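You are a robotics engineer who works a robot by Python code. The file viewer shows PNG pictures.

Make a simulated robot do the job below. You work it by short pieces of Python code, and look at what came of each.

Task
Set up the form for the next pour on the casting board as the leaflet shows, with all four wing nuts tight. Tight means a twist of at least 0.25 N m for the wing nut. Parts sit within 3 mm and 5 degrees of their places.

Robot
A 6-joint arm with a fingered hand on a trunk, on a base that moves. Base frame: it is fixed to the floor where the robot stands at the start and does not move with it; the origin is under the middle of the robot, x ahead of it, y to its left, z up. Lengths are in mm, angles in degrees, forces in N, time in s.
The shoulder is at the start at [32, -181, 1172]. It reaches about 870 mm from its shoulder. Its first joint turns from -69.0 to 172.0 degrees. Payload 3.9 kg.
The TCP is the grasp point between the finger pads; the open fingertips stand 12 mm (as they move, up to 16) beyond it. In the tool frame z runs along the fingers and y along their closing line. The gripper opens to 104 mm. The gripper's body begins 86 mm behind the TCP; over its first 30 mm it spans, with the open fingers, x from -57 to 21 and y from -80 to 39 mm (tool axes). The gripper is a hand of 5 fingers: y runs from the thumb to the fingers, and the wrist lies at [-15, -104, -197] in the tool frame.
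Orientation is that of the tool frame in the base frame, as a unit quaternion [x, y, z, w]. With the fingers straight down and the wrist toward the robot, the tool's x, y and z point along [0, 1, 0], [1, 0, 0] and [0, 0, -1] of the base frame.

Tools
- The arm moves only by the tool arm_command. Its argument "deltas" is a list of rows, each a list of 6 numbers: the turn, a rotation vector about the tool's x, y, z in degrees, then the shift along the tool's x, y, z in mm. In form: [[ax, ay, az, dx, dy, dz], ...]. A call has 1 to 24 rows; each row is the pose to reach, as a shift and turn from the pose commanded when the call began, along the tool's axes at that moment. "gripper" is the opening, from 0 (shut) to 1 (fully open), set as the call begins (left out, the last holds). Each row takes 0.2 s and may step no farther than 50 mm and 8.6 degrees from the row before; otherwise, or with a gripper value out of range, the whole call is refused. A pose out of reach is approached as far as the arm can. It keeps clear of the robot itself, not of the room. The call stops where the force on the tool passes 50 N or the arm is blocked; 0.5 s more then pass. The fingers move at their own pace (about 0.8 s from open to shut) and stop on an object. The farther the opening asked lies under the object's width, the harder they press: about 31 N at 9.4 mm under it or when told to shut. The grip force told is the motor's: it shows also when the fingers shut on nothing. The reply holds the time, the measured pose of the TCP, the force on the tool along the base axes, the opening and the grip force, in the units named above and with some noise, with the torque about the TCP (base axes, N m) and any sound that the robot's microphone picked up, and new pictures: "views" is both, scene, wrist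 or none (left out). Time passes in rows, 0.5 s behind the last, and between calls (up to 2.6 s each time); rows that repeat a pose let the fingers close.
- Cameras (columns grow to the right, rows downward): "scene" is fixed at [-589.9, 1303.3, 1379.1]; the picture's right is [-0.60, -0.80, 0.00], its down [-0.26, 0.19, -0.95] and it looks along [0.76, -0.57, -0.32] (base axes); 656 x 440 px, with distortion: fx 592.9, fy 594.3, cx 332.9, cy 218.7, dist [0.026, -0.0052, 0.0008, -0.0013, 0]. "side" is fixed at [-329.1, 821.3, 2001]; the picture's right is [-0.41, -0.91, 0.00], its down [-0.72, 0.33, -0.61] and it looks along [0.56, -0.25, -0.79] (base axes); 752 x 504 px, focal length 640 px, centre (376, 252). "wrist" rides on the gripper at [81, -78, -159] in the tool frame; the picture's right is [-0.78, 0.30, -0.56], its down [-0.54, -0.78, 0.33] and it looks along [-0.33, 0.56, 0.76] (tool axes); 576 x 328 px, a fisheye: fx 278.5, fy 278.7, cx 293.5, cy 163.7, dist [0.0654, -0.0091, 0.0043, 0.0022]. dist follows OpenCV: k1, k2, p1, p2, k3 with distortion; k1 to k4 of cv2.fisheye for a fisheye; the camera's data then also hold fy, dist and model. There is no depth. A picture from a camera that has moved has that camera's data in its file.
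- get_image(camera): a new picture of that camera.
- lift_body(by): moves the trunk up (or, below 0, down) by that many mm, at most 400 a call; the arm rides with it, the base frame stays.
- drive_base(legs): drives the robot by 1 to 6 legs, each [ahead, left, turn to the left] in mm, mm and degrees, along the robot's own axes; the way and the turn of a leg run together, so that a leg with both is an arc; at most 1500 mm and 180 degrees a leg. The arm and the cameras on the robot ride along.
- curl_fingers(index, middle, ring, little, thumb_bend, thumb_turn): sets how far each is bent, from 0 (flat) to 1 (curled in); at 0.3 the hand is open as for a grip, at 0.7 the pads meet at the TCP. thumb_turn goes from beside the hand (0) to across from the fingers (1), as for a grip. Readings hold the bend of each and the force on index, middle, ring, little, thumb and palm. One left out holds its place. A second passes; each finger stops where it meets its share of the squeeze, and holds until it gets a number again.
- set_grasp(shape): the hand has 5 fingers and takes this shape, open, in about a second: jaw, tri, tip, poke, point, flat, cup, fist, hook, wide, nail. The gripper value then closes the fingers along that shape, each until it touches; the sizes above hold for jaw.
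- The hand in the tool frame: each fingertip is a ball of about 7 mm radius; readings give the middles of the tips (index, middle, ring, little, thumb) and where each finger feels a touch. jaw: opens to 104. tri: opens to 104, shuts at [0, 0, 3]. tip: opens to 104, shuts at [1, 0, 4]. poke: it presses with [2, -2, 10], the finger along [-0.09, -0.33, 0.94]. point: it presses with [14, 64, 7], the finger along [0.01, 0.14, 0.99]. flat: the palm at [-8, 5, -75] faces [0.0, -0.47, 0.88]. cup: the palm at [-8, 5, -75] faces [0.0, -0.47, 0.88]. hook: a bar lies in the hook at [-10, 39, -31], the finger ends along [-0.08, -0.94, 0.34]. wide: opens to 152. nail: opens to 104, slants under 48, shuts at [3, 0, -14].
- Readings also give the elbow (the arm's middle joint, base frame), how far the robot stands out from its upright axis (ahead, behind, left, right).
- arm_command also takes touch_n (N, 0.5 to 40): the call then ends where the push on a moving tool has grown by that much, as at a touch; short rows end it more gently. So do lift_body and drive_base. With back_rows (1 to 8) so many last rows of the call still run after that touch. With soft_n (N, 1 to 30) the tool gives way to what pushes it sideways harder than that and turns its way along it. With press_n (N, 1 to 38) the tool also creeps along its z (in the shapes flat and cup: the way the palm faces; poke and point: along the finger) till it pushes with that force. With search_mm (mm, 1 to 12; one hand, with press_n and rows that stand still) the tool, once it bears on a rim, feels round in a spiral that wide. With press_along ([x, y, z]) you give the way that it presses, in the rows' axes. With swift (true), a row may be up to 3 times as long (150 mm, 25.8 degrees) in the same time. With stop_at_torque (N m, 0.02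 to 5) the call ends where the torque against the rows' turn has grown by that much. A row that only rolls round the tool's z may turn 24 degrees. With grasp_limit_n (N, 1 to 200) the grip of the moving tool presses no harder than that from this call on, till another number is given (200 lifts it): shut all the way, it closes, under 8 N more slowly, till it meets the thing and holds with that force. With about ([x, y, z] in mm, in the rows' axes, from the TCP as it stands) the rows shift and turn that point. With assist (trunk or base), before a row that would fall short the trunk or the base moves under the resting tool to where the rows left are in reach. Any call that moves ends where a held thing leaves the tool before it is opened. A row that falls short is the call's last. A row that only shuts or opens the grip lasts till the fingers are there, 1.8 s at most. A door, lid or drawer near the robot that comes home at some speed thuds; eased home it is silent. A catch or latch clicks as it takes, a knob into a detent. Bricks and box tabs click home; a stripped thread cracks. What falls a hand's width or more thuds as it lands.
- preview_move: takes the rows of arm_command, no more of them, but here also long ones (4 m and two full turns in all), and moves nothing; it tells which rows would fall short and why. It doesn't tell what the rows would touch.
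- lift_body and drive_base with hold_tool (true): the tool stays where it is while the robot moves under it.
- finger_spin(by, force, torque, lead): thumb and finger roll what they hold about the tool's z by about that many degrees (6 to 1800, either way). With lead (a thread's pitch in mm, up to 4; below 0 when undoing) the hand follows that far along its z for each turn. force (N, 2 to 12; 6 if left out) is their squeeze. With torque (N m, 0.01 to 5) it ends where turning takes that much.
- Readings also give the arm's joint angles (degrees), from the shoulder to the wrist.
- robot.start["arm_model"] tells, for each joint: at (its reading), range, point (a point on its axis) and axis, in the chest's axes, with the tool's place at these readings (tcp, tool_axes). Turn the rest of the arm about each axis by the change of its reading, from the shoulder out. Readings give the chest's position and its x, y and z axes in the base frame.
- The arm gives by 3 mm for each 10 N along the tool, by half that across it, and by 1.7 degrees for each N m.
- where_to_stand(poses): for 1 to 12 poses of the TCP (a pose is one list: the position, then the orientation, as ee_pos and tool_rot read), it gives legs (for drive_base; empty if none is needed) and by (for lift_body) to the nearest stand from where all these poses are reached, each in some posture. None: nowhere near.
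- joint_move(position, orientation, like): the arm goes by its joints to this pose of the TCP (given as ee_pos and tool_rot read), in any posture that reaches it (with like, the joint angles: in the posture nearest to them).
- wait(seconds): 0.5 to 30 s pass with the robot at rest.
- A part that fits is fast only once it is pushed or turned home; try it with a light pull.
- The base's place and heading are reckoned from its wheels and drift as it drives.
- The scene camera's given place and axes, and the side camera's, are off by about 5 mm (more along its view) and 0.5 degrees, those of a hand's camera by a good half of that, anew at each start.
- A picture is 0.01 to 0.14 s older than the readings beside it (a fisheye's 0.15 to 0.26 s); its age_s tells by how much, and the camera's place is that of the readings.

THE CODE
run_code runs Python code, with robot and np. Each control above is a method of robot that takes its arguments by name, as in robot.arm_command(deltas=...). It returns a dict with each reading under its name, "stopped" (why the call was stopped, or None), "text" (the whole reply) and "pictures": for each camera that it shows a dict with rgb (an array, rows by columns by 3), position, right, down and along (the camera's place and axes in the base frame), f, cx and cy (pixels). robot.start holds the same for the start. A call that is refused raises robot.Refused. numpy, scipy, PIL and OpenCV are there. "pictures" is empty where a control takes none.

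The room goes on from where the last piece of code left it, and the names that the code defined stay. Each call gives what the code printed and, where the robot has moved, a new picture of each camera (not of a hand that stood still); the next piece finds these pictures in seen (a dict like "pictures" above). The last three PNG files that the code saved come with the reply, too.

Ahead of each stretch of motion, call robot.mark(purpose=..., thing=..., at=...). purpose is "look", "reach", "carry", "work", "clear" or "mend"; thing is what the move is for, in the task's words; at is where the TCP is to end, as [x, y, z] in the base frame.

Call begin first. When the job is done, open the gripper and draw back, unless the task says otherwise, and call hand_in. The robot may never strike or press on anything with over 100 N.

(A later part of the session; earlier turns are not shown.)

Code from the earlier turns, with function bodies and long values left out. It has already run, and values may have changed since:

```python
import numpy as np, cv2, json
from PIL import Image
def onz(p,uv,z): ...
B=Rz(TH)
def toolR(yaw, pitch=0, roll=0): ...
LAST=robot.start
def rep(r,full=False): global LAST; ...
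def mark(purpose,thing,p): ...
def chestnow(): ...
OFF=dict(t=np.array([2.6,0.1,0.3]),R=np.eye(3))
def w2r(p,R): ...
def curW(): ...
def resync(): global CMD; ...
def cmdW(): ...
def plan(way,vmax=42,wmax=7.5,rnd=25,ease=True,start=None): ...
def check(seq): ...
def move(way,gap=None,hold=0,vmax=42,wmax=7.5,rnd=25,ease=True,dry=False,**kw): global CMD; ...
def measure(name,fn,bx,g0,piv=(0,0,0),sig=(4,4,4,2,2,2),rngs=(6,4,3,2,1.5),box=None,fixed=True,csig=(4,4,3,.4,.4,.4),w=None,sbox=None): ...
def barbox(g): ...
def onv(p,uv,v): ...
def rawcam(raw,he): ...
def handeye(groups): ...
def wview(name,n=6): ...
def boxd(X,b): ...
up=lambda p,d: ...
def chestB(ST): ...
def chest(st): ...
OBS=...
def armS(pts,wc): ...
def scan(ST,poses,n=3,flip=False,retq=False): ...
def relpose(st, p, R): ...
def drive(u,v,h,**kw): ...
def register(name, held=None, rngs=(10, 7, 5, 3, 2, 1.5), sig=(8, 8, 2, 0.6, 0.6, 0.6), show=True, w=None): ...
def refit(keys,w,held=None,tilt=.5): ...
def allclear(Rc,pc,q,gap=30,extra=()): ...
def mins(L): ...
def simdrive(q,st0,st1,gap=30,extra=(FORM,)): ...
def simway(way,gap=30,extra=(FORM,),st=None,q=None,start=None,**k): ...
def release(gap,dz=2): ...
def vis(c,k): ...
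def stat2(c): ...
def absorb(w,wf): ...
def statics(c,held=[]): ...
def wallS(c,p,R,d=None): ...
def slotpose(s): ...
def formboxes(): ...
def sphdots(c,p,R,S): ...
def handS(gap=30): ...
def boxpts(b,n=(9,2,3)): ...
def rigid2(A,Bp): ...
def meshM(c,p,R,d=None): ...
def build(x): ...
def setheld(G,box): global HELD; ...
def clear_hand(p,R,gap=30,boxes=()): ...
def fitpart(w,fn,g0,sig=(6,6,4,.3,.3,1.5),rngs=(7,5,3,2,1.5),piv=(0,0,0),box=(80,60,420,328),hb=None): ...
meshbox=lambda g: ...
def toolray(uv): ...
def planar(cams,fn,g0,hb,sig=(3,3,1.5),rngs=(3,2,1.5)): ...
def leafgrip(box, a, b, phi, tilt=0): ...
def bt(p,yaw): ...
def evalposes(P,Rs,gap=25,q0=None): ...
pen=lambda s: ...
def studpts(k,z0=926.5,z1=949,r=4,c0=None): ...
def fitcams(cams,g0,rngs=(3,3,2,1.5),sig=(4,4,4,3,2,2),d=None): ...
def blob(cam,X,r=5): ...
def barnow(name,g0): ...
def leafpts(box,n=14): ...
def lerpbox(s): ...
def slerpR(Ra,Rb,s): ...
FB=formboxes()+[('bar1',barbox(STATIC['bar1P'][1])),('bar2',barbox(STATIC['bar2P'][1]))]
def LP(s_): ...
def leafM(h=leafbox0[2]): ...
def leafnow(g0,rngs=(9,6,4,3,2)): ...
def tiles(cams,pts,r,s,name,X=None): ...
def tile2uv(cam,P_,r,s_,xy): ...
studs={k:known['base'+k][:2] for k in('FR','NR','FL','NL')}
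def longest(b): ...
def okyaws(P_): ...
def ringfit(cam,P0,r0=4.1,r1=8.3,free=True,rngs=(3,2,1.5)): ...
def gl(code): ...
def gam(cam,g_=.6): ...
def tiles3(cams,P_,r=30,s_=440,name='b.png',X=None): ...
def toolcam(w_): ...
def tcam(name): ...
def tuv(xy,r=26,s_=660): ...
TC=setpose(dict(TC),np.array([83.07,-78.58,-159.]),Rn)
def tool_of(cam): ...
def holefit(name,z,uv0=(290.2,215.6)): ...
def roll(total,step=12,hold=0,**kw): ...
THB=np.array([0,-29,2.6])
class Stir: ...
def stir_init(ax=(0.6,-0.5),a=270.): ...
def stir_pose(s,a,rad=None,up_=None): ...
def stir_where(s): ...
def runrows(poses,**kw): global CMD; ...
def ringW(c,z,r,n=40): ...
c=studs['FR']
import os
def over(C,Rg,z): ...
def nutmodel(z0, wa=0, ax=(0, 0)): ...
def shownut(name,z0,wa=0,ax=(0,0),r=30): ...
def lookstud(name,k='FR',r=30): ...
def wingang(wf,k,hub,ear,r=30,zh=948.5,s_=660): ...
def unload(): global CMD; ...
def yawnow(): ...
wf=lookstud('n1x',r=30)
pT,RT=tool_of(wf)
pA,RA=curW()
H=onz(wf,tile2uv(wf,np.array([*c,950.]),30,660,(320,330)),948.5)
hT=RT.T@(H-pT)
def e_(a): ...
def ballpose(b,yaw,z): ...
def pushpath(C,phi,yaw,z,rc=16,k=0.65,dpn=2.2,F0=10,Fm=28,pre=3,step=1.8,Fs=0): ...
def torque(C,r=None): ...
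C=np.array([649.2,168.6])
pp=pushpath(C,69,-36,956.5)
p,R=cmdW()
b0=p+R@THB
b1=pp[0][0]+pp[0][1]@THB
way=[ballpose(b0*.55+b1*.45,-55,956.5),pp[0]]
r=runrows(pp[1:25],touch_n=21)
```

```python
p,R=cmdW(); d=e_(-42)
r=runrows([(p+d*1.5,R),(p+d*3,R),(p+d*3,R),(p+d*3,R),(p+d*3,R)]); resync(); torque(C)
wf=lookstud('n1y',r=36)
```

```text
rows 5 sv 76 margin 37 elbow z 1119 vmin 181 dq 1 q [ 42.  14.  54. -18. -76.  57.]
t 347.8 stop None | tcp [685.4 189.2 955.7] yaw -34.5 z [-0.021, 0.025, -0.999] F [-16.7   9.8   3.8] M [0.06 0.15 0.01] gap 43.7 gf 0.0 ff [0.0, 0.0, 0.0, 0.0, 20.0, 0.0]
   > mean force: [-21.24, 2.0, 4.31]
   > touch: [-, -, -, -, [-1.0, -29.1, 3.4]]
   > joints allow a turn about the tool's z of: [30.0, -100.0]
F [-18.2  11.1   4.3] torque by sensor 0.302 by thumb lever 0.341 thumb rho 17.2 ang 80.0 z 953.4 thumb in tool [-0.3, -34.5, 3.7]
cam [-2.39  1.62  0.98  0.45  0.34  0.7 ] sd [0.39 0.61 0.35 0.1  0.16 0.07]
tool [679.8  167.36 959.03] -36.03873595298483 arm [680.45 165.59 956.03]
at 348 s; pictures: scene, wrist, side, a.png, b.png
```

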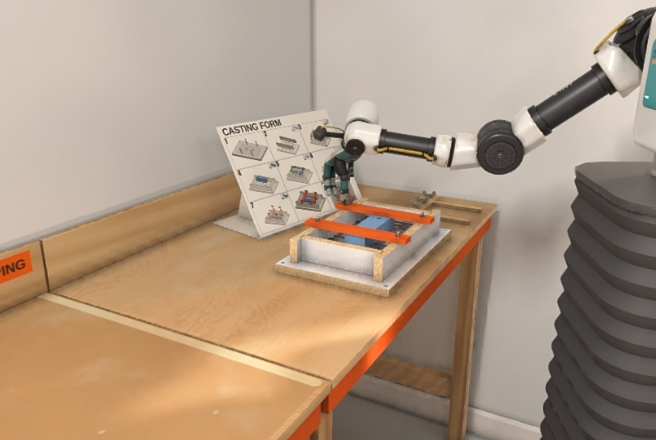

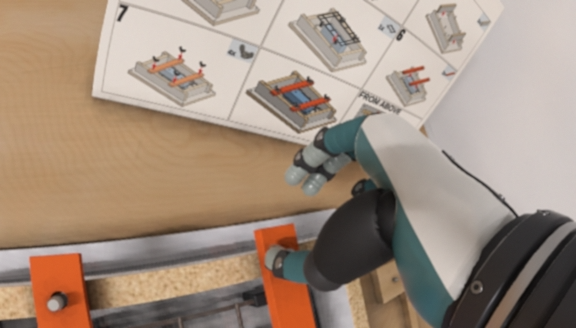

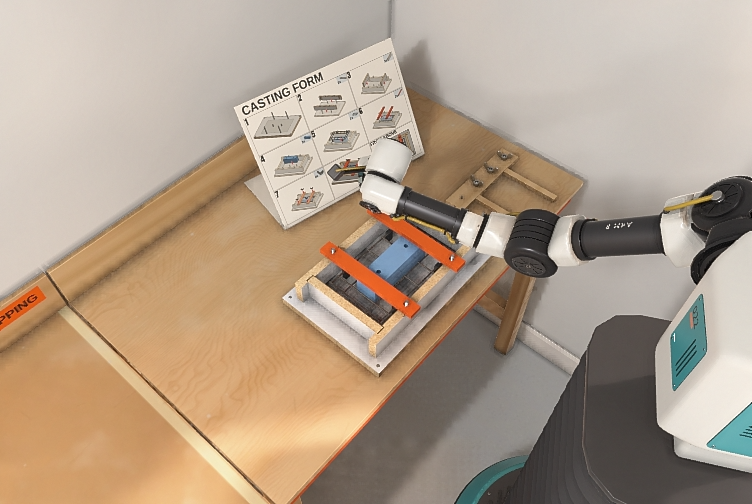

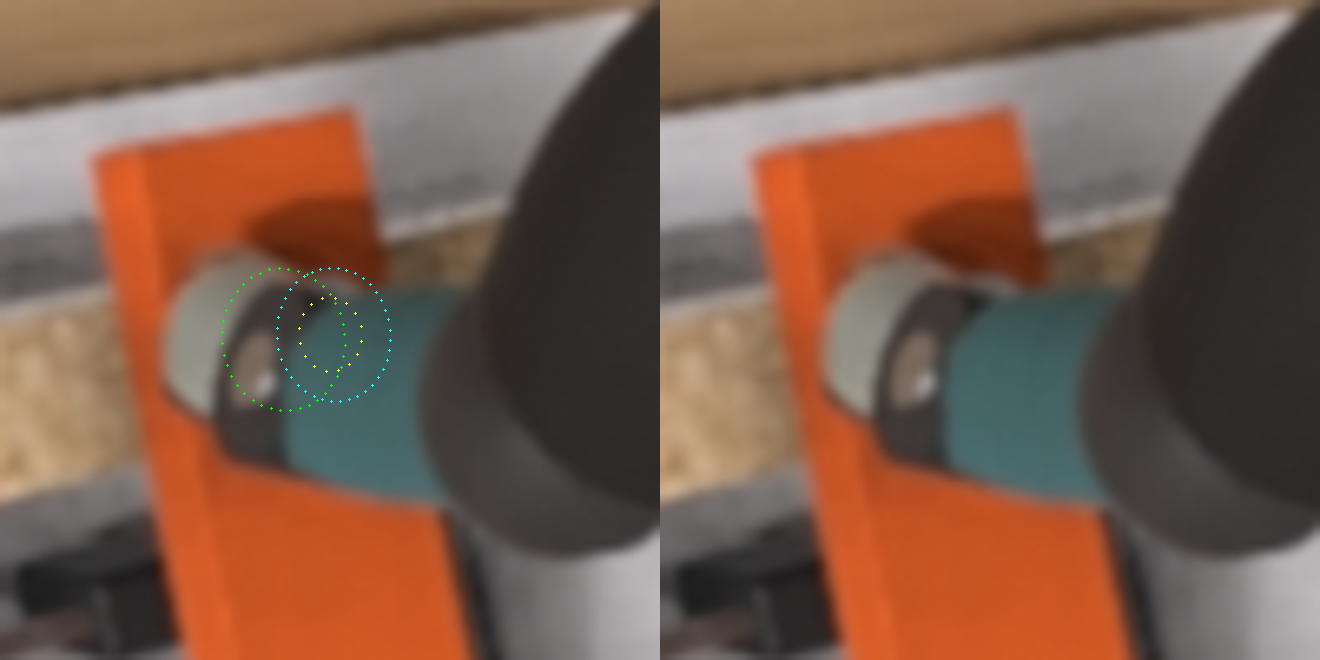

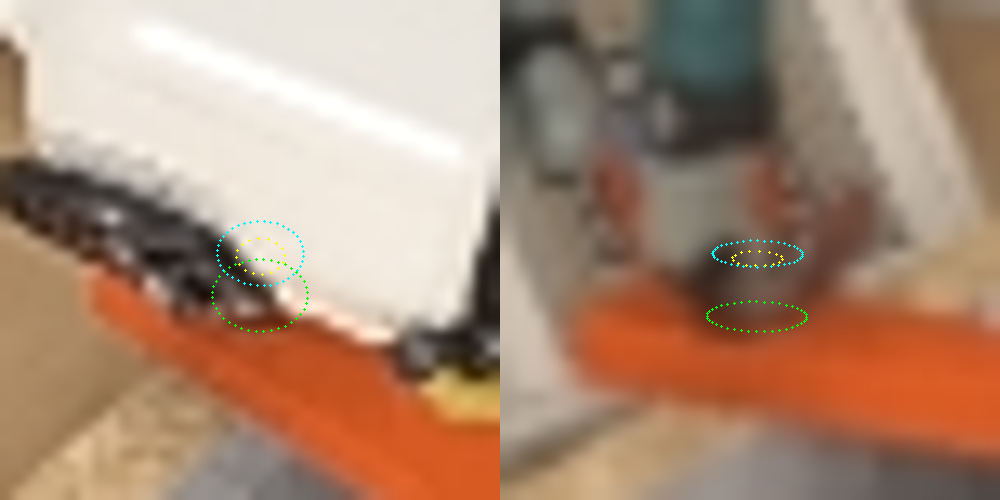

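```python
r=rep(robot.arm_command(deltas=[[0]*6]*6,gripper=26/104,grasp_limit_n=26)); resync(); torque(C); print(r['fingertips'],r['bend'])
```

```text
t 350.7 stop None | tcp [683.9 190.9 955.8] yaw -34.5 z [-0.021, 0.025, -0.999] F [-19.9  14.4   2.7] M [ 0.09  0.14 -0.06] gap 28.8 gf 0.0 ff [0.0, 0.0, 0.1, 0.1, 24.7, 0.0]
   > mean force: [-16.89, 2.78, 3.77]
   > touch: [-, -, -, -, [-2.1, -24.7, 4.1]]
   > joints allow a turn about the tool's z of: [30.0, -100.0]
F [-14.    9.9   3.8] torque by sensor 0.217 by thumb lever 0.256 thumb rho 15.9 ang 74.1 z 953.3 thumb in tool [-1.4, -30.3, 3.8]
[[9.0, 19.4, 3.2], [-9.4, 19.8, 3.5], [-24.9, -7.5, -55.8], [-36.1, -8.2, -61.6], [-1.4, -30.3, 3.8]] [0.6, 0.6, 0.95, 0.96, 0.55, 1.0]
at 351 s; pictures: scene, wrist, side
```

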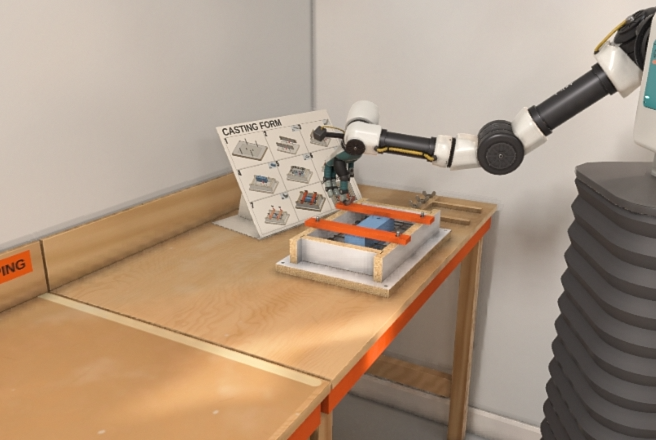

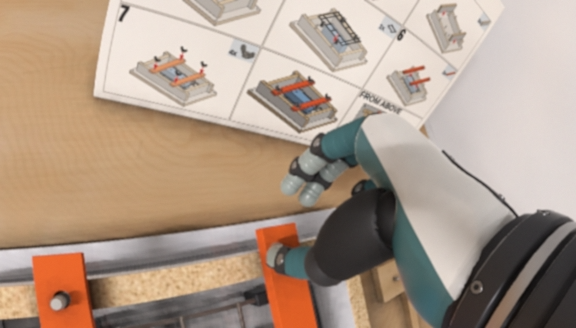

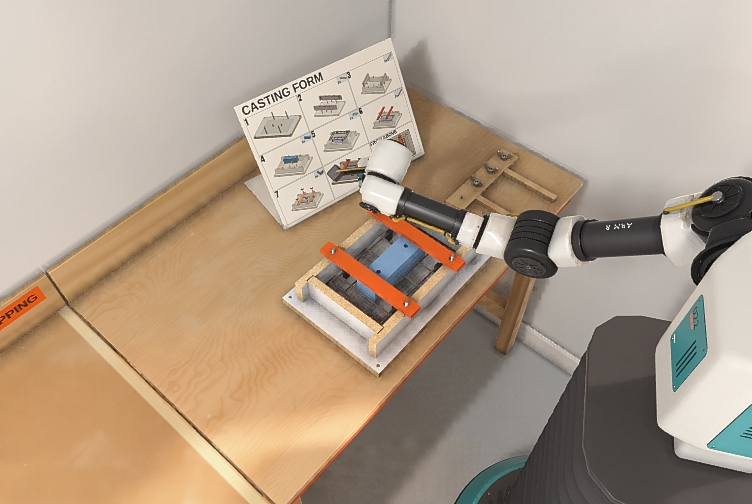

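```python
r=rep(robot.wait(seconds=0.5)); torque(C); print(r['text'])
wf=lookstud('n1z',r=36)
```

```text
t 351.4 stop None | tcp [683.7 191.1 953.9] yaw -34.5 z [-0.021, 0.025, -0.999] F [-20.8  15.2   2.5] M [ 0.12  0.12 -0.08] gap 28.0 gf 0.1 ff [0.0, 0.1, 0.1, 0.0, 25.6, 0.0]
   > mean force: [-25.37, 4.42, 2.99]
   > touch: [-, -, -, -, [-2.1, -24.0, 2.7]]
F [-20.9  15.1   3. ] torque by sensor 0.344 by thumb lever 0.403 thumb rho 16.0 ang 65.4 z 952.1 thumb in tool [-0.7, -27.7, 3.0]
t: 351.4
ee_pos: [539.7, 461.2, 953.9]
tool_rot: [0.764, 0.645, -0.007, -0.015]
wrist_force: [-25.3, 5.0, 2.5]
mean force: [-25.37, 4.42, 2.99]
moment: [0.06, 0.16, -0.08]
finger_gap: 28.0
grasp_force: 0.1
shape: tri
bend: [0.6, 0.6, 0.95, 0.96, 0.56, 1.0]
finger forces: [0.0, 0.1, 0.1, 0.0, 25.6, 0.0]
fingertips: [[9.0, 19.4, 3.2], [-9.4, 19.8, 3.5], [-24.9, -7.5, -55.8], [-36.1, -8.2, -61.6], [-0.7, -27.7, 3.0]]
touch: [-, -, -, -, [-2.1, -24.0, 2.7]]
joint angles: [42.0, 14.2, 0.0, 54.4, -18.0, -76.7, 56.9]
elbow: [188.5, 290.2, 1119.0]
trunk travel left (down, up): [-439.0, 18.0]
robot x, y, heading: [-167.4, 242.8, 53.9]
stands out: [633.0, 326.0, 284.0, 503.0]
chest position: [-188.6, 220.7, 1335.4]
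chest axes: [[0.5909, 0.8067, -0.0004], [-0.8067, 0.5909, -0.002], [-0.0014, 0.0015, 1.0]]
cam [-1.03  1.91  1.81  0.32  0.43  0.78] sd [0.39 0.59 0.34 0.1  0.15 0.07]
tool [678.87 169.75 958.46] -36.108355783044935 arm [678.82 167.49 954.23]
at 351 s; pictures: scene, wrist, side, a.png, b.png
```

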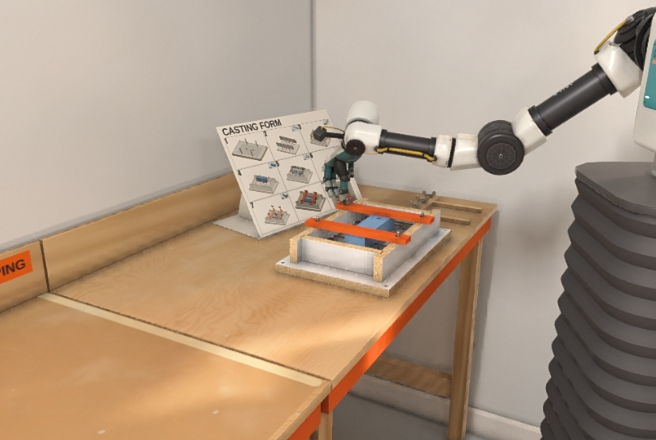

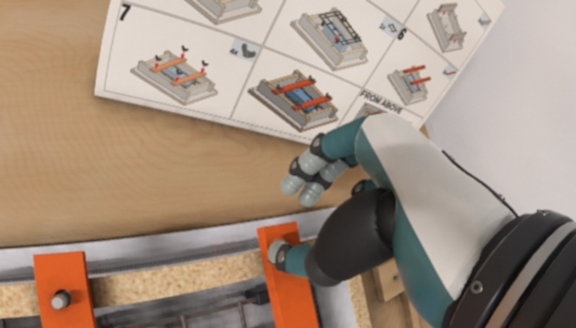

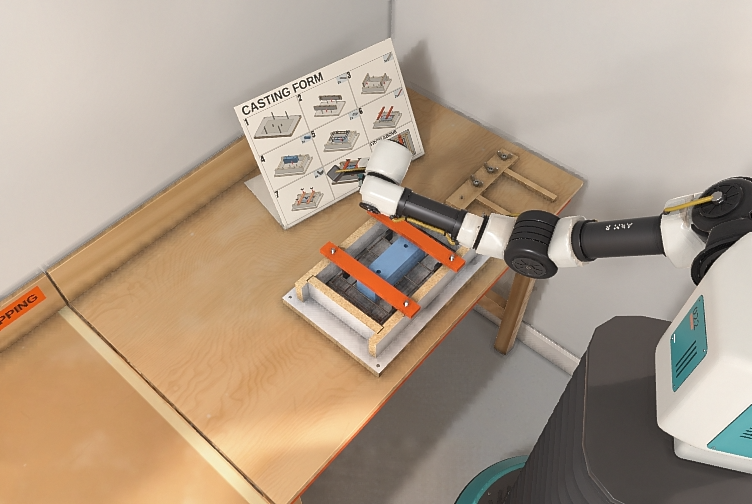

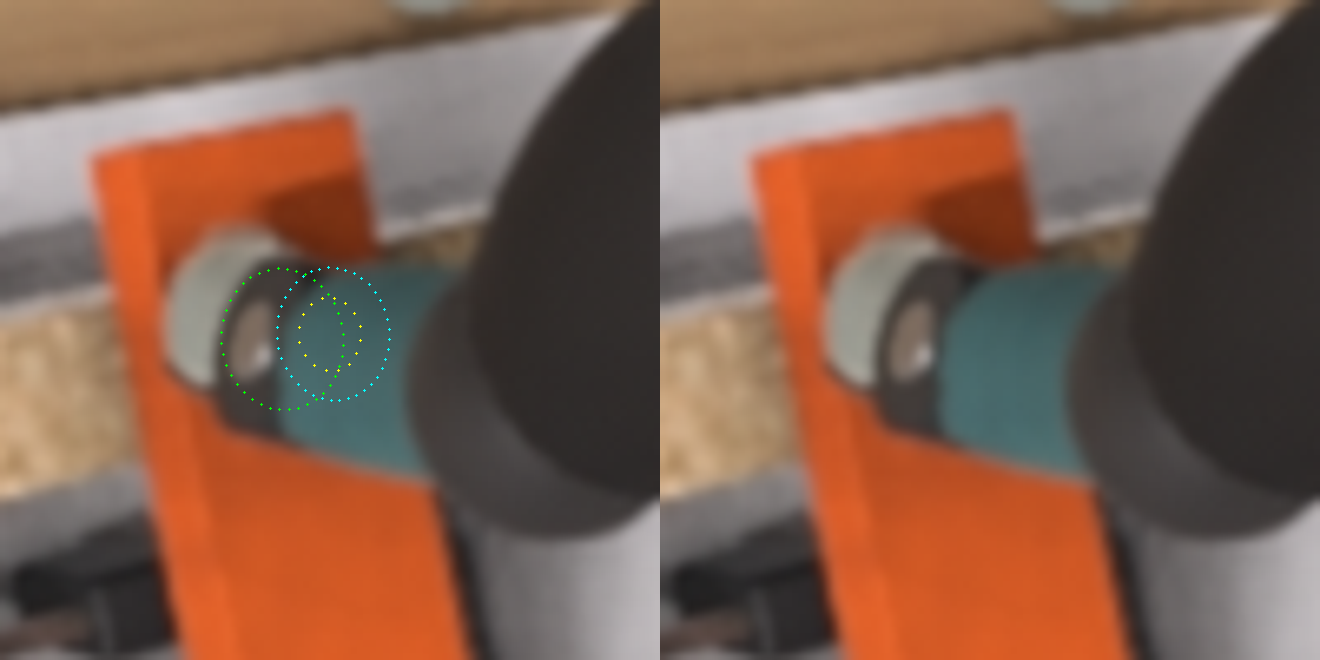

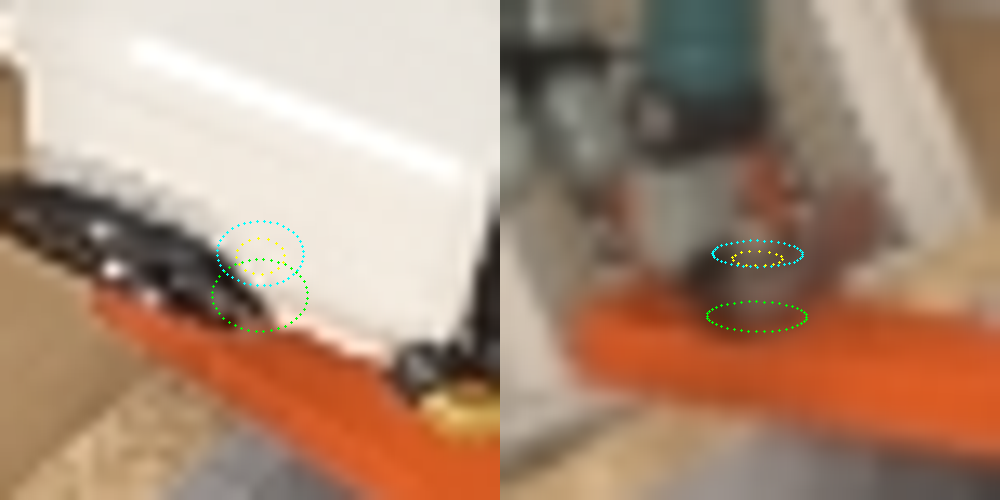

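```python
p,R=curW(); CMD=w2r(p+12*e_(-36)+[0,0,1.5],toolR(-36)); setheld(None) if False else None
HELD=None
p,R=cmdW()
N2=np.array([571.6,-99.4,875.]); 
for y2 in (85,-95):
    Rg=toolR(y2)
    way=[(p+19*e_(144),R),(p+21*e_(144)+[0,0,32],R),(np.array([620,50,1000.]),toolR((-36+y2)/2)),(np.array([N2[0],N2[1],960.]),Rg),(np.array([N2[0],N2[1],913.]),Rg)]
    print(y2,simway(way[:4],34,extra=FB)[0]); print(simway(way+[(np.array([N2[0],N2[1],875.]),Rg)],34,extra=FB)[0]); print(check(plan(way)))
print(FB, OBS[-1])
```

```text
85 {'leaf': 115, 'room': 84, 'table': 89, 'far': 21, 'near': 140, 'eR': 44, 'eL': 194, 'coreP': 79, 'sFL': 121, 'sFR': 3, 'sNL': 216, 'sNR': 165, 'bar1': 113, 'bar2': 7, 'armroom': 145, 'arm': 98, 'sv': 4, 'mg': 4, 'err': -37}
{'leaf': 115, 'room': 84, 'table': 23, 'far': 21, 'near': 73, 'eR': 44, 'eL': 194, 'coreP': 79, 'sFL': 121, 'sFR': 3, 'sNL': 216, 'sNR': 165, 'bar1': 113, 'bar2': 7, 'armroom': 145, 'arm': 98, 'sv': 4, 'mg': 4, 'err': -86}
IK FAIL at [585. -67. 962.] e=4.3 q=[  54.   53.   18.   64.  -94. -103.]
-95 {'leaf': 115, 'room': 180, 'table': 89, 'far': 21, 'near': 146, 'eR': 44, 'eL': 194, 'coreP': 80, 'sFL': 121, 'sFR': 3, 'sNL': 216, 'sNR': 170, 'bar1': 113, 'bar2': 7, 'armroom': 274, 'arm': 98, 'sv': 62, 'mg': 11, 'err': 0}
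{'leaf': 115, 'room': 180, 'table': 8, 'far': 21, 'near': 129, 'eR': 44, 'eL': 194, 'coreP': 80, 'sFL': 121, 'sFR': 3, 'sNL': 217, 'sNR': 170, 'bar1': 113, 'bar2': 7, 'armroom': 278, 'arm': 26, 'sv': 53, 'mg': 11, 'err': 0}
rows 11 sv 60 margin 11 elbow z 1103 vmin 34 dq 7 q [ 26.  36.  56.  -4. -97. 102.]
[('far', (array([652.44, 244.21, 873.04]), array([[ 0.01, -1.  ,  0.  ],
       [ 1.  ,  0.01, -0.  ],
       [ 0.  ,  0.  ,  1.  ]]), (np.float64(179.54439111373443), np.float64(9.365700638176447), np.float64(26.54255343489677)), (0, 0, np.float64(26.54255343489677)))), ('near', (array([452.7 , 243.82, 873.04]), array([[ 0.,  1.,  0.],
       [-1.,  0., -0.],
       [-0., -0.,  1.]]), (np.float64(179.54439111373443), np.float64(9.365700638176447), np.float64(26.54255343489677)), (0, 0, np.float64(26.54255343489677)))), ('eR', (array([552.5 ,  95.37, 873.  ]), array([[ 1., -0.,  0.],
       [ 0.,  1.,  0.],
       [-0., -0.,  1.]]), (np.float64(93.93088978891168), np.float64(8.834881666072722), np.float64(26.594479759700786)), (0, 0, np.float64(26.594479759700786)))), ('eL', (array([553.  , 394.21, 873.01]), array([[ 1., -0., -0.],
       [ 0.,  1.,  0.],
       [ 0., -0.,  1.]]), (np.float64(93.93088978891168), np.float64(8.834881666072722), np.float64(26.594479759700786)), (0, 0, np.float64(26.594479759700786)))), ('coreP', (array([551.82, 244.37, 872.81]), array([[ 0.  , -1.  ,  0.01],
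       [ 1.  ,  0.  ,  0.01],
       [-0.01,  0.01,  1.  ]]), (np.float64(84.35137187165894), np.float64(24.936291640728896), np.float64(26.97947570052895)), (0, 0, np.float64(26.97947570052895)))), ('sFL', (array([651.4, 320. , 873. ]), array([[1., 0., 0.],
       [0., 1., 0.],
       [0., 0., 1.]]), (4, 4, 38), (0, 0, 38))), ('sFR', (array([651.4, 170. , 873. ]), array([[1., 0., 0.],
       [0., 1., 0.],
       [0., 0., 1.]]), (4, 4, 38), (0, 0, 38))), ('sNL', (array([452.6, 320. , 873. ]), array([[1., 0., 0.],
       [0., 1., 0.],
       [0., 0., 1.]]), (4, 4, 38), (0, 0, 38))), ('sNR', (array([452.6, 170. , 873. ]), array([[1., 0., 0.],
       [0., 1., 0.],
       [0., 0., 1.]]), (4, 4, 38), (0, 0, 38))), ('bar1', (array([553.61, 319.74, 928.02]), array([[ 1.  ,  0.01, -0.  ],
       [-0.01,  1.  ,  0.01],
       [ 0.  , -0.01,  1.  ]]), (np.float64(124.63726914295549), np.float64(14.822084810897412), np.float64(5.597324099146926)), (0, 0, np.float64(5.597324099146926)))), ('bar2', (array([553.1 , 170.15, 928.09]), array([[-1.  , -0.01, -0.  ],
       [ 0.01, -1.  ,  0.02],
       [-0.  ,  0.02,  1.  ]]), (np.float64(124.63726914295549), np.float64(14.822084810897412), np.float64(5.597324099146926)), (0, 0, np.float64(5.597324099146926))))] (array([855.44,  80.37, 988.68]), array([[ 0.2 , -0.85,  0.48],
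       [ 0.98,  0.18, -0.1 ],
       [ 0.  ,  0.49,  0.87]]), (np.float64(211.4616065410015), 2, np.float64(150.58110921435463)), (0, 0, 0))
at 351 s; pictures: none, as the robot has not moved
```

```python
y2=-95; Rg=toolR(y2)
way=[(p+19*e_(144),R),(p+21*e_(144)+[0,0,32],R),(np.array([620,50,995.]),toolR((-36+y2)/2)),(np.array([N2[0],N2[1]+8,955.]),Rg),(np.array([N2[0],N2[1],913.]),Rg)]
mark('clear','wing nut 1',way[1][0])
r=move(way[:2],gap=36,vmax=12,rnd=4,grasp_limit_n=200)
mark('reach','wing nut 2',[N2[0],N2[1],875])
r=move(way[2:],hold=2); resync()
wf,_=measure('n2a',None,None,None)
pT,RT=tool_of(wf); pA,RA=curW(); print('tool cam',pT,'arm',pA,yawnow(),RA[:,2]); print('nut in tool by cam',RT.T@(N2-pT),'by arm',RA.T@(N2-pA))
nT=RT.T@(N2-pT); 
def shownut(name,z0,wa=0,ax=(0,0),r=30):
    cam=tcam(name); Pc=np.array([ax[0],ax[1],z0])
    tiles([cam],[Pc],r,660,'t.png',nutmodel(z0,wa,ax)); a=np.array(Image.open('t.png'))
    tiles([cam],[Pc],r,660,'t.png'); b=np.array(Image.open('t.png')); os.remove('t.png'); Image.fromarray(np.hstack([a,b])).save('b.png')
shownut('n2a',nT[2],0,nT[:2])
```

```text
rows 6 sv 74 margin 33 elbow z 1113 vmin 185 dq 3 q [ 42.  13.  61. -20. -82.  56.]
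t 353.0 stop None | tcp [674.3 194.9 988.2] yaw -34.7 z [-0.013, 0.017, -1.0] F [-0.  -0.5 -0.2] M [-0.    0.01 -0.01] gap 36.5 gf 0.1 ff [0.1, 0.0, 0.0, 0.0, 0.1, 0.0]
   > joints allow a turn about the tool's z of: [40.0, -110.0]
rows 12 sv 62 margin 9 elbow z 1097 vmin 28 dq 6 q [ 25.  36.  59.  -4. -98. 103.]
t 355.9 stop None | tcp [581.3 -78.2 910.7] yaw -93.7 z [-0.01, 0.019, -1.0] F [0.7 0.1 0.1] M [-0.01  0.04 -0.01] gap 36.2 gf 0.1 ff [0.1, 0.1, 0.1, 0.0, 0.0, 0.0]
   > mean force: [-0.1, 0.32, -0.06]
   > joints allow a turn about the tool's z of: [30.0, -110.0]
Traceback (most recent call last):
  File "code218", line 7, in <module>
    wf,_=measure('n2a',None,None,None)
         ~~~~~~~^^^^^^^^^^^^^^^^^^^^^^
  File "code34", line 26, in measure
    xc,sd=fit(np.zeros(6),lambda x:[(nudge(w,x),st)],csig,rngs=(8,5,3,2,1.5),verbose=False)
          ~~~^^^^^^^^^^^^^^^^^^^^^^^^^^^^^^^^^^^^^^^^^^^^^^^^^^^^^^^^^^^^^^^^^^^^^^^^^^^^^^
  File "code26", line 10, in fit
    s=least_squares(res,x,x_scale=np.minimum(sig,1),max_nfev=40); x=s.x
  File "code26", line 8, in res
    o=np.concatenate(o); o=np.sign(o)*np.sqrt(np.log1p(o*o))   # Cauchy loss on picture terms only
ValueError: need at least one array to concatenate
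at 356 s; pictures: scene, wrist, side
```

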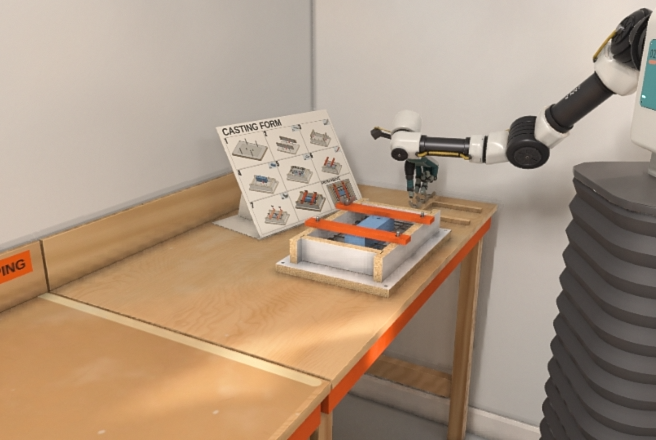

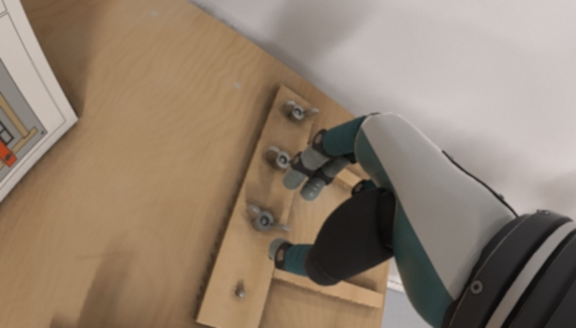

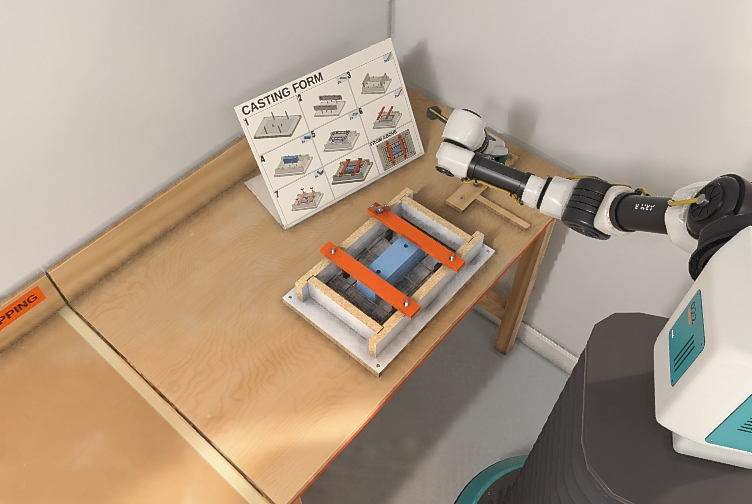

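```python
w=wview('n2a'); pA,RA=curW(); print(pA,yawnow(),RA[:,2]); nT=RA.T@(N2-pA); print('by arm',nT)
def shownut(name,z0,wa=0,ax=(0,0),r=30):
    cam=tcam(name); Pc=np.array([ax[0],ax[1],z0])
    tiles([cam],[Pc],r,660,'t.png',nutmodel(z0,wa,ax)); a=np.array(Image.open('t.png'))
    tiles([cam],[Pc],r,660,'t.png'); b=np.array(Image.open('t.png')); os.remove('t.png'); Image.fromarray(np.hstack([a,b])).save('b.png')
for z in (35,37,39): print(z,holefit('n2a',z,(263,218)))
h=holefit('n2a',37,(263,218)); shownut('n2a',37,0,h[:2])
for uv in [(283,160),(298,112)]:
    hh=holefit('n2a',37,uv); print(hh,pA+RA@hh)
print(pA+RA@h)
```

```text
[571.45 -99.89 911.12] -94.76810567042256 [-0.01  0.02 -1.  ]
by arm [ 0.47  0.14 36.12]
35 [ 5.73  2.57 35.  ]
37 [ 4.86  3.34 37.  ]
39 [ 4.07  4.09 39.  ]
[ 7.83 62.15 37.  ] [ 573.77 -161.79  872.94]
[ 12.77 123.15  37.  ] [ 573.62 -222.97  871.81]
[ 575.7  -102.94  874.02]
at 356 s; pictures: b.png
```

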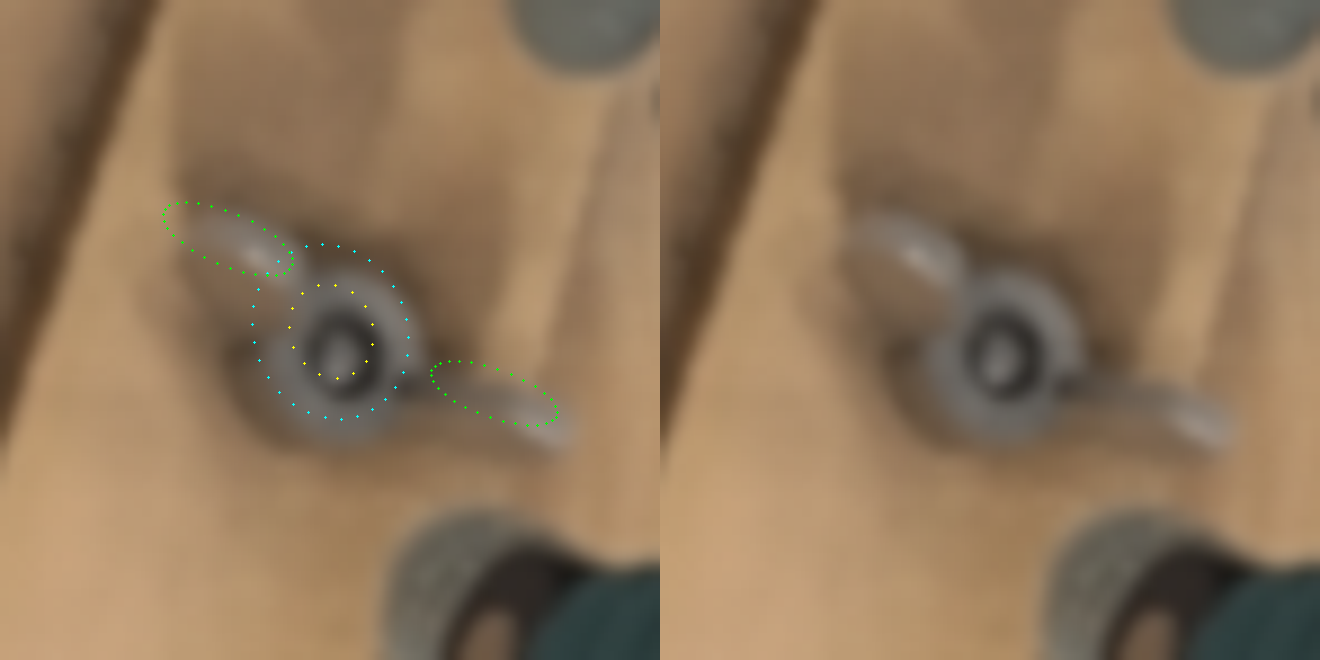

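```python
def tilept(Pc,xy,z,r=30): return onz(TC,tile2uv(TC,np.array(Pc,float),r,660,xy),z)
h2=tilept([h[0],h[1],37],(344,355),37); NA=pA+RA@h2; print(h2,NA)
Rg=toolR(-96); AXT=np.array([0.5,-0.3,0])
mark('reach','wing nut 2',over(NA,Rg,875))
move([(over(NA,Rg,900),Rg),(over(NA,Rg,880),Rg)],vmax=14,rnd=4)
r=move([(over(NA,Rg,870),Rg)],vmax=2,ease=False,touch_n=2); print(r.get('touch'))
w=wview('n2b'); shownut('n2b',-1,0,AXT[:2]); print(curW()[0])
```

```text
[ 2.92  1.91 37.  ] [ 573.88 -101.35  874.06]
rows 4 sv 56 margin 18 elbow z 1104 vmin 36 dq 3 q [ 27.  34.  50.  -6. -92. 105.]
t 356.9 stop None | tcp [582.  -79.3 878.3] yaw -94.9 z [-0.004, 0.001, -1.0] F [-0.5 -0.6 -0.3] M [ 0.02 -0.03  0.02] gap 36.2 gf 0.1 ff [0.1, 0.0, 0.1, 0.0, 0.1, 0.0]
   > joints allow a turn about the tool's z of: [20.0, -150.0]
rows 5 sv 54 margin 23 elbow z 1104 vmin 49 dq 2 q [ 28.  33.  48.  -7. -90. 105.]
t 358.3 stop stopped in row 4: the force on the tool changed by as much as was asked; the commanded pose now lies on the row's line, as far along as the tool got | tcp [583.2 -80.6 873.3] yaw -94.9 z [-0.004, 0.001, -1.0] F [-0.7  0.4  0.4] M [ 0.01 -0.03 -0.02] gap 36.5 gf 0.0 ff [0.0, 0.0, 0.0, 0.0, 0.4, 0.0]
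   > touch: [-, -, -, -, [4.3, -30.9, 11.8]]
   > joints allow a turn about the tool's z of: [20.0, -150.0]
   > stopped in row 4: the force on the tool changed by as much as was asked; the commanded pose now lies on the row's line, as far along as the tool got
[None, None, None, None, [4.3, -30.9, 11.8]]
[ 573.29 -102.36  873.72]
at 358 s; pictures: scene, wrist, side, b.png
```

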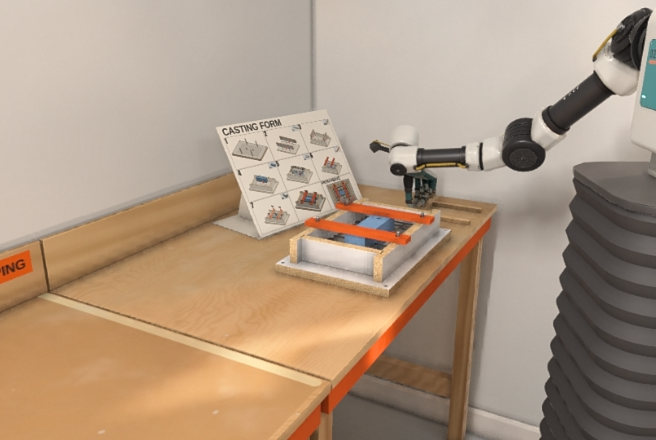

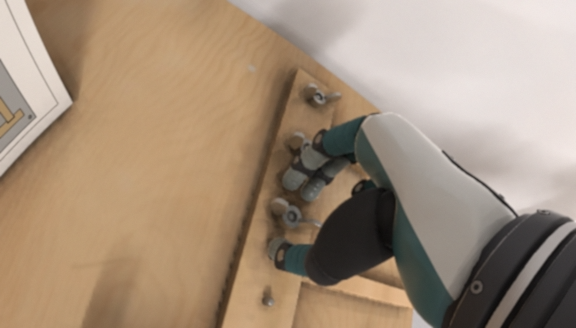

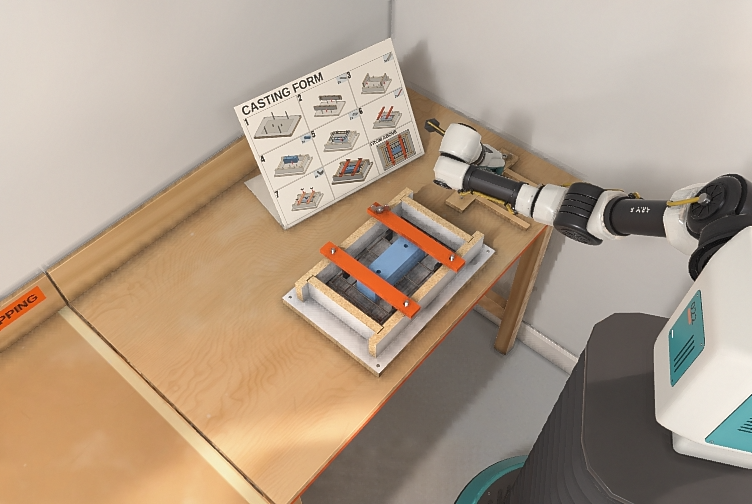

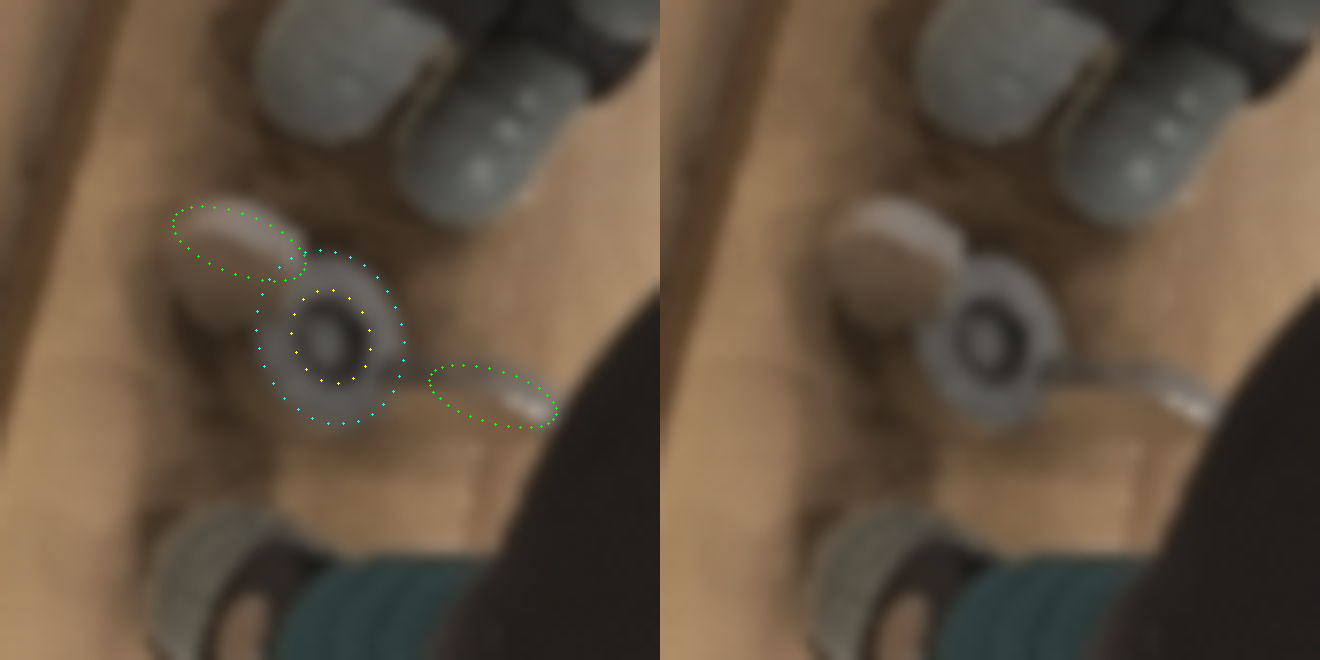

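```python
p,R=cmdW(); p2=p+[0,0,0.4]
r=runrows([(p2,R)]*8,gripper=0,grasp_limit_n=10); print(r['fingertips'],r.get('touch'))
print(simway([(p2+[0,0,30],R),(np.array([540,0,975.]),toolR(-50)),(np.array([452.6,150,990.]),toolR(50)),(np.array([452.6,170,975.]),toolR(62))],5,extra=FB)[0])
```

```text
rows 8 sv 54 margin 24 elbow z 1105 vmin 51 dq 2 q [ 28.  33.  49.  -6. -91. 105.]
t 361.1 stop None | tcp [581.8 -80.1 874. ] yaw -94.9 z [-0.004, 0.001, -1.0] F [0.3 1.1 0.5] M [0.01 0.03 0.  ] gap 9.3 gf 10.1 ff [4.5, 5.6, 0.1, 0.0, 9.0, 0.1]
   > mean force: [-0.43, 0.5, 0.42]
   > touch: [[5.0, 8.0, 2.1], [-5.6, 7.1, 2.2], -, -, [1.1, -6.4, 2.7]]
   > joints allow a turn about the tool's z of: [20.0, -150.0]
[[8.0, 10.6, 2.5], [-9.6, 11.0, 4.1], [-25.3, -6.1, -64.0], [-35.4, -6.2, -68.3], [0.0, -10.8, 2.7]] [[5.0, 8.0, 2.1], [-5.6, 7.1, 2.2], None, None, [1.1, -6.4, 2.7]]
{'leaf': 146, 'room': 185, 'table': 15, 'far': 115, 'near': 37, 'eR': 44, 'eL': 193, 'coreP': 59, 'sFL': 201, 'sFR': 146, 'sNL': 121, 'sNR': 16, 'bar1': 117, 'bar2': 24, 'armroom': 95, 'arm': 33, 'sv': 0, 'mg': 15, 'err': -23}
at 361 s; pictures: scene, wrist, side
```

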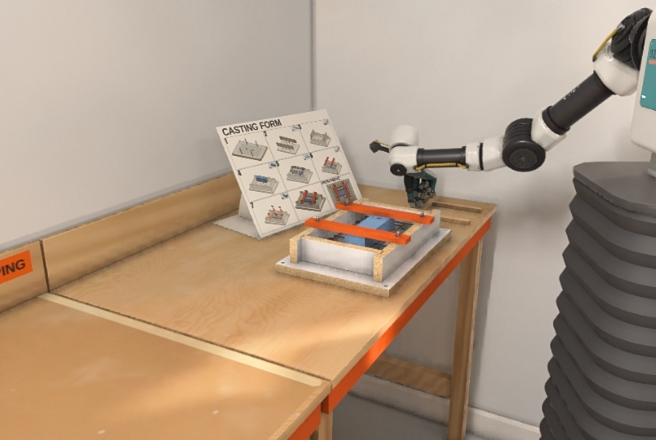

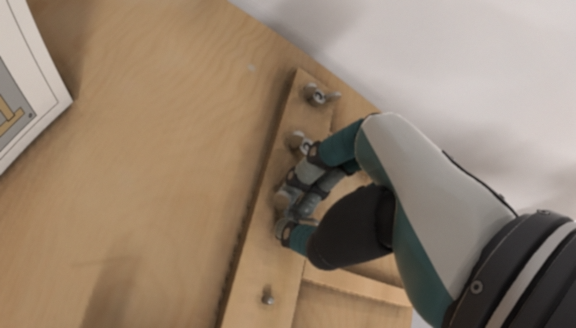

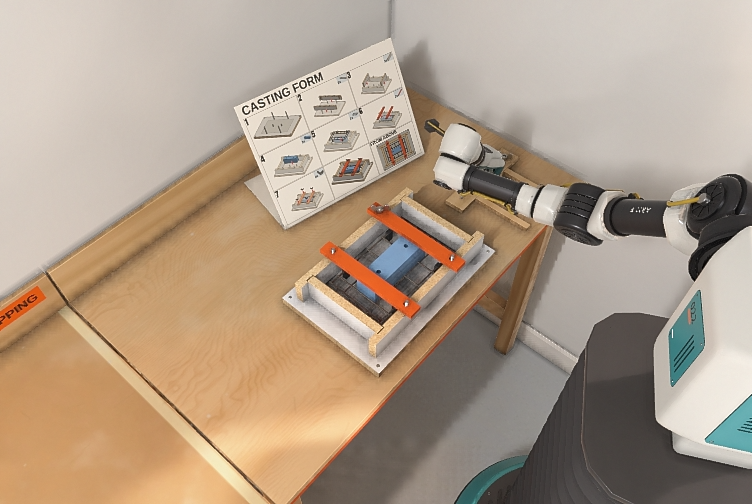

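```python
Rc,pc=chestnow()
for u in (452.6,520,580,651):
    print('u',u)
    for v in (-100,0,80,170,245,320):
        ys=np.arange(-100,121,20); q,sv,mg,cl,hc=evalposes([np.array([u,v,985.])]*len(ys),[toolR(y) for y in ys])
        print('  v %4d'%v,' '.join('%4d/%-3d'%(a,b) for a,b in zip(sv,mg)))
print(ys)
```

```text
u 452.6
  v -100   15/2     -1/0     -1/11    -1/15    -1/8     -1/11    -1/19    -1/21    -1/28    -1/29    -1/28    26/19 
  v    0   -1/0     -1/0     29/4     -1/17    -1/12    -1/5     -1/13    -1/19    -1/28    -1/37    -1/25    34/24 
  v   80   -1/0     -1/0     -1/0     52/8     33/15    -1/14    -1/12    -1/14    -1/24    -1/34    29/41    50/19 
  v  170   -1/0     -1/0     96/2     84/10    70/16    56/17    45/15    37/16    36/20    45/27    57/28    68/9  
  v  245   -1/0     -1/0    108/6     97/11    87/13    77/20    66/20    60/19    61/22    66/26    74/15    81/1  
  v  320   -1/0     -1/0    106/2    102/1     94/1     87/5     81/12    75/21    73/19    77/15    85/7     -1/0  
u 520
  v -100   -1/0     39/8     -1/29    -1/34    -1/28    -1/27    -1/40    -1/21    -1/2     25/39    28/13    -1/0  
  v    0   -1/0     -1/0     56/7     39/22    -1/29    -1/26    -1/31    -1/20    -1/33    30/49    44/22    44/2  
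  v   80   -1/0     -1/0     82/4     70/13    56/24    40/26    15/28    -1/31    28/39    45/43    55/21    57/3  
  v  170   -1/0     -1/0    107/6     96/13    83/19    72/26    64/28    61/30    63/35    67/31    71/16    69/1  
  v  245   -1/0     -1/0    117/8    109/16    98/21    89/25    81/27    77/29    79/28    83/23    83/12    75/0  
  v  320   -1/0     87/1    102/9    114/9    106/11    99/14    94/20    90/26    90/23    95/18    92/10    77/1  
u 580
  v -100   59/6     61/12    53/23    34/41    -1/35    -1/49    -1/52    19/52    31/41     7/18    -1/0     -1/0  
  v    0   74/0     80/6     76/14    66/24    52/38    35/42    23/45    33/52    43/48    43/27    28/9     -1/0  
  v   80   -1/0     93/4     93/11    86/19    76/28    66/39    59/41    57/46    58/43    57/28    47/11    26/0  
  v  170   -1/0     94/4    105/11   104/18    96/24    88/30    82/35    79/38    77/35    72/24    60/12    40/1  
  v  245   56/0     81/5    100/13   109/20   106/26   100/29    95/31    93/32    92/29    83/22    66/12    42/3  
  v  320    0/3     57/8     82/14   100/15   108/16   106/20   104/25   103/31   104/28    88/22    66/14    33/9  
u 651
  v -100   -1/1     47/27    62/32    63/40    57/50    49/58    42/56    24/40    -1/16    -1/9     -1/4     -1/5  
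  v    0   23/20    60/19    76/24    80/31    76/40    69/48    61/51    51/46    32/33    -1/7     -1/4     -1/2  
  v   80   17/15    61/17    81/22    90/28    91/35    86/41    77/45    67/43    52/34    17/24    -1/0     -1/0  
  v  170   -1/0     49/17    77/22    93/28   100/33   100/37    95/40    83/39    66/33    39/25    -1/14    -1/2  
  v  245   -1/0     12/10    62/23    85/26    99/29   104/33   104/38    92/38    72/33    43/27    -1/19    -1/6  
  v  320   -1/0     -1/0     27/18    66/19    87/21    98/24   102/29    92/33    71/36    37/31    -1/23    -1/10 
[-100  -80  -60  -40  -20    0   20   40   60   80  100  120]
at 361 s; pictures: none, as the robot has not moved
```

```python
p,R=cmdW(); k='NR'; c=studs[k]; Rg=toolR(85)
tg=over(np.array([c[0]-2.3,c[1]-1,0]),Rg,972)
way=[(p+[0,0,30],R),(np.array([590,0,985.]),toolR(-65)),(np.array([560,150,995.]),toolR(5)),(np.array([470,180,992.]),toolR(70)),(tg,Rg)]
o=simway(way,5,extra=FB)[0]; print(o); assert o['sv']>30 and o['err']>-2
mark('carry','wing nut 2',[c[0],c[1],953])
r=move([(p+[0,0,24],R)],vmax=8,ease=False)
assert r['grasp_force']>5 and r['finger_gap']>3
r=move(way[1:] if False else [(p+[0,0,40],R)]+way[1:],hold=2); print(r['fingertips']); resync()
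wf,_=measure('n2c',None,None,None); pT,RT=tool_of(wf); pA,RA=curW()
print('tool cam',pT,RT[:,2],'arm',pA,RA[:,2]); print('stud top in tool',RT.T@(np.array([*c,949])-pT))
```

```text
{'leaf': 146, 'room': 185, 'table': 15, 'far': 73, 'near': 34, 'eR': 53, 'eL': 186, 'coreP': 54, 'sFL': 173, 'sFR': 82, 'sNL': 114, 'sNR': 12, 'bar1': 110, 'bar2': 21, 'armroom': 156, 'arm': 33, 'sv': 49, 'mg': 13, 'err': 0}
rows 3 sv 56 margin 20 elbow z 1105 vmin 41 dq 2 q [ 26.  35.  54.  -5. -95. 104.]
t 362.1 stop None | tcp [582.5 -79.3 898.5] yaw -94.9 z [-0.004, 0.001, -1.0] F [-0.1 -0.  -0.2] M [-0.    0.01 -0.02] gap 8.8 gf 10.1 ff [4.9, 5.6, 0.0, 0.0, 8.5, 0.1]
   > touch: [[4.5, 7.9, 2.9], [-6.3, 6.7, 2.9], -, -, [0.7, -6.0, 3.2]]
   > joints allow a turn about the tool's z of: [20.0, -160.0]
rows 28 sv 50 margin 13 elbow z 1061 vmin -92 dq 9 q [ -2.  55. 114.  80. -72. -39.]
t 367.9 stop None | tcp [469.9 197.3 985.5] yaw 75.5 z [0.003, 0.001, -1.0] F [ 0.7 -0.4 -0.9] M [-0.01  0.04  0.  ] gap 9.0 gf 6.9 ff [3.4, 4.1, 0.0, 0.0, 5.7, 0.0]
   > touch: [[5.4, 6.6, 4.6], [-5.7, 6.4, 3.2], -, -, [1.5, -5.3, 2.7]]
   > joints allow a turn about the tool's z of: [140.0, -50.0]
t 368.9 stop None | tcp [454.6 189.  969.8] yaw 85.9 z [0.0, 0.002, -1.0] F [ 0.5 -0.4 -0.6] M [-0.01  0.   -0.02] gap 7.5 gf 6.7 ff [3.5, 3.6, 0.1, 0.0, 5.2, 0.0]
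   > mean force: [-0.54, -0.35, -0.2]
   > touch: [[6.3, 7.2, 4.2], [-6.0, 6.4, 4.5], -, -, [0.1, -5.7, 3.1]]
   > joints allow a turn about the tool's z of: [150.0, -40.0]
[[9.0, 9.6, 3.8], [-8.8, 11.5, 3.9], [-24.9, -3.6, -65.1], [-36.6, -5.1, -70.2], [-0.1, -12.3, 3.1]]
cam [ 1.74  2.85  0.09 -0.4   0.26  0.43] sd [0.25 0.3  0.33 0.06 0.06 0.04]
tool cam [453.23 172.47 973.15] [ 0. -0. -1.] arm [449.72 169.63 969.96] [ 0.  0. -1.]
stud top in tool [ 0.46 -2.51 24.15]
at 369 s; pictures: scene, wrist, side, a.png
```

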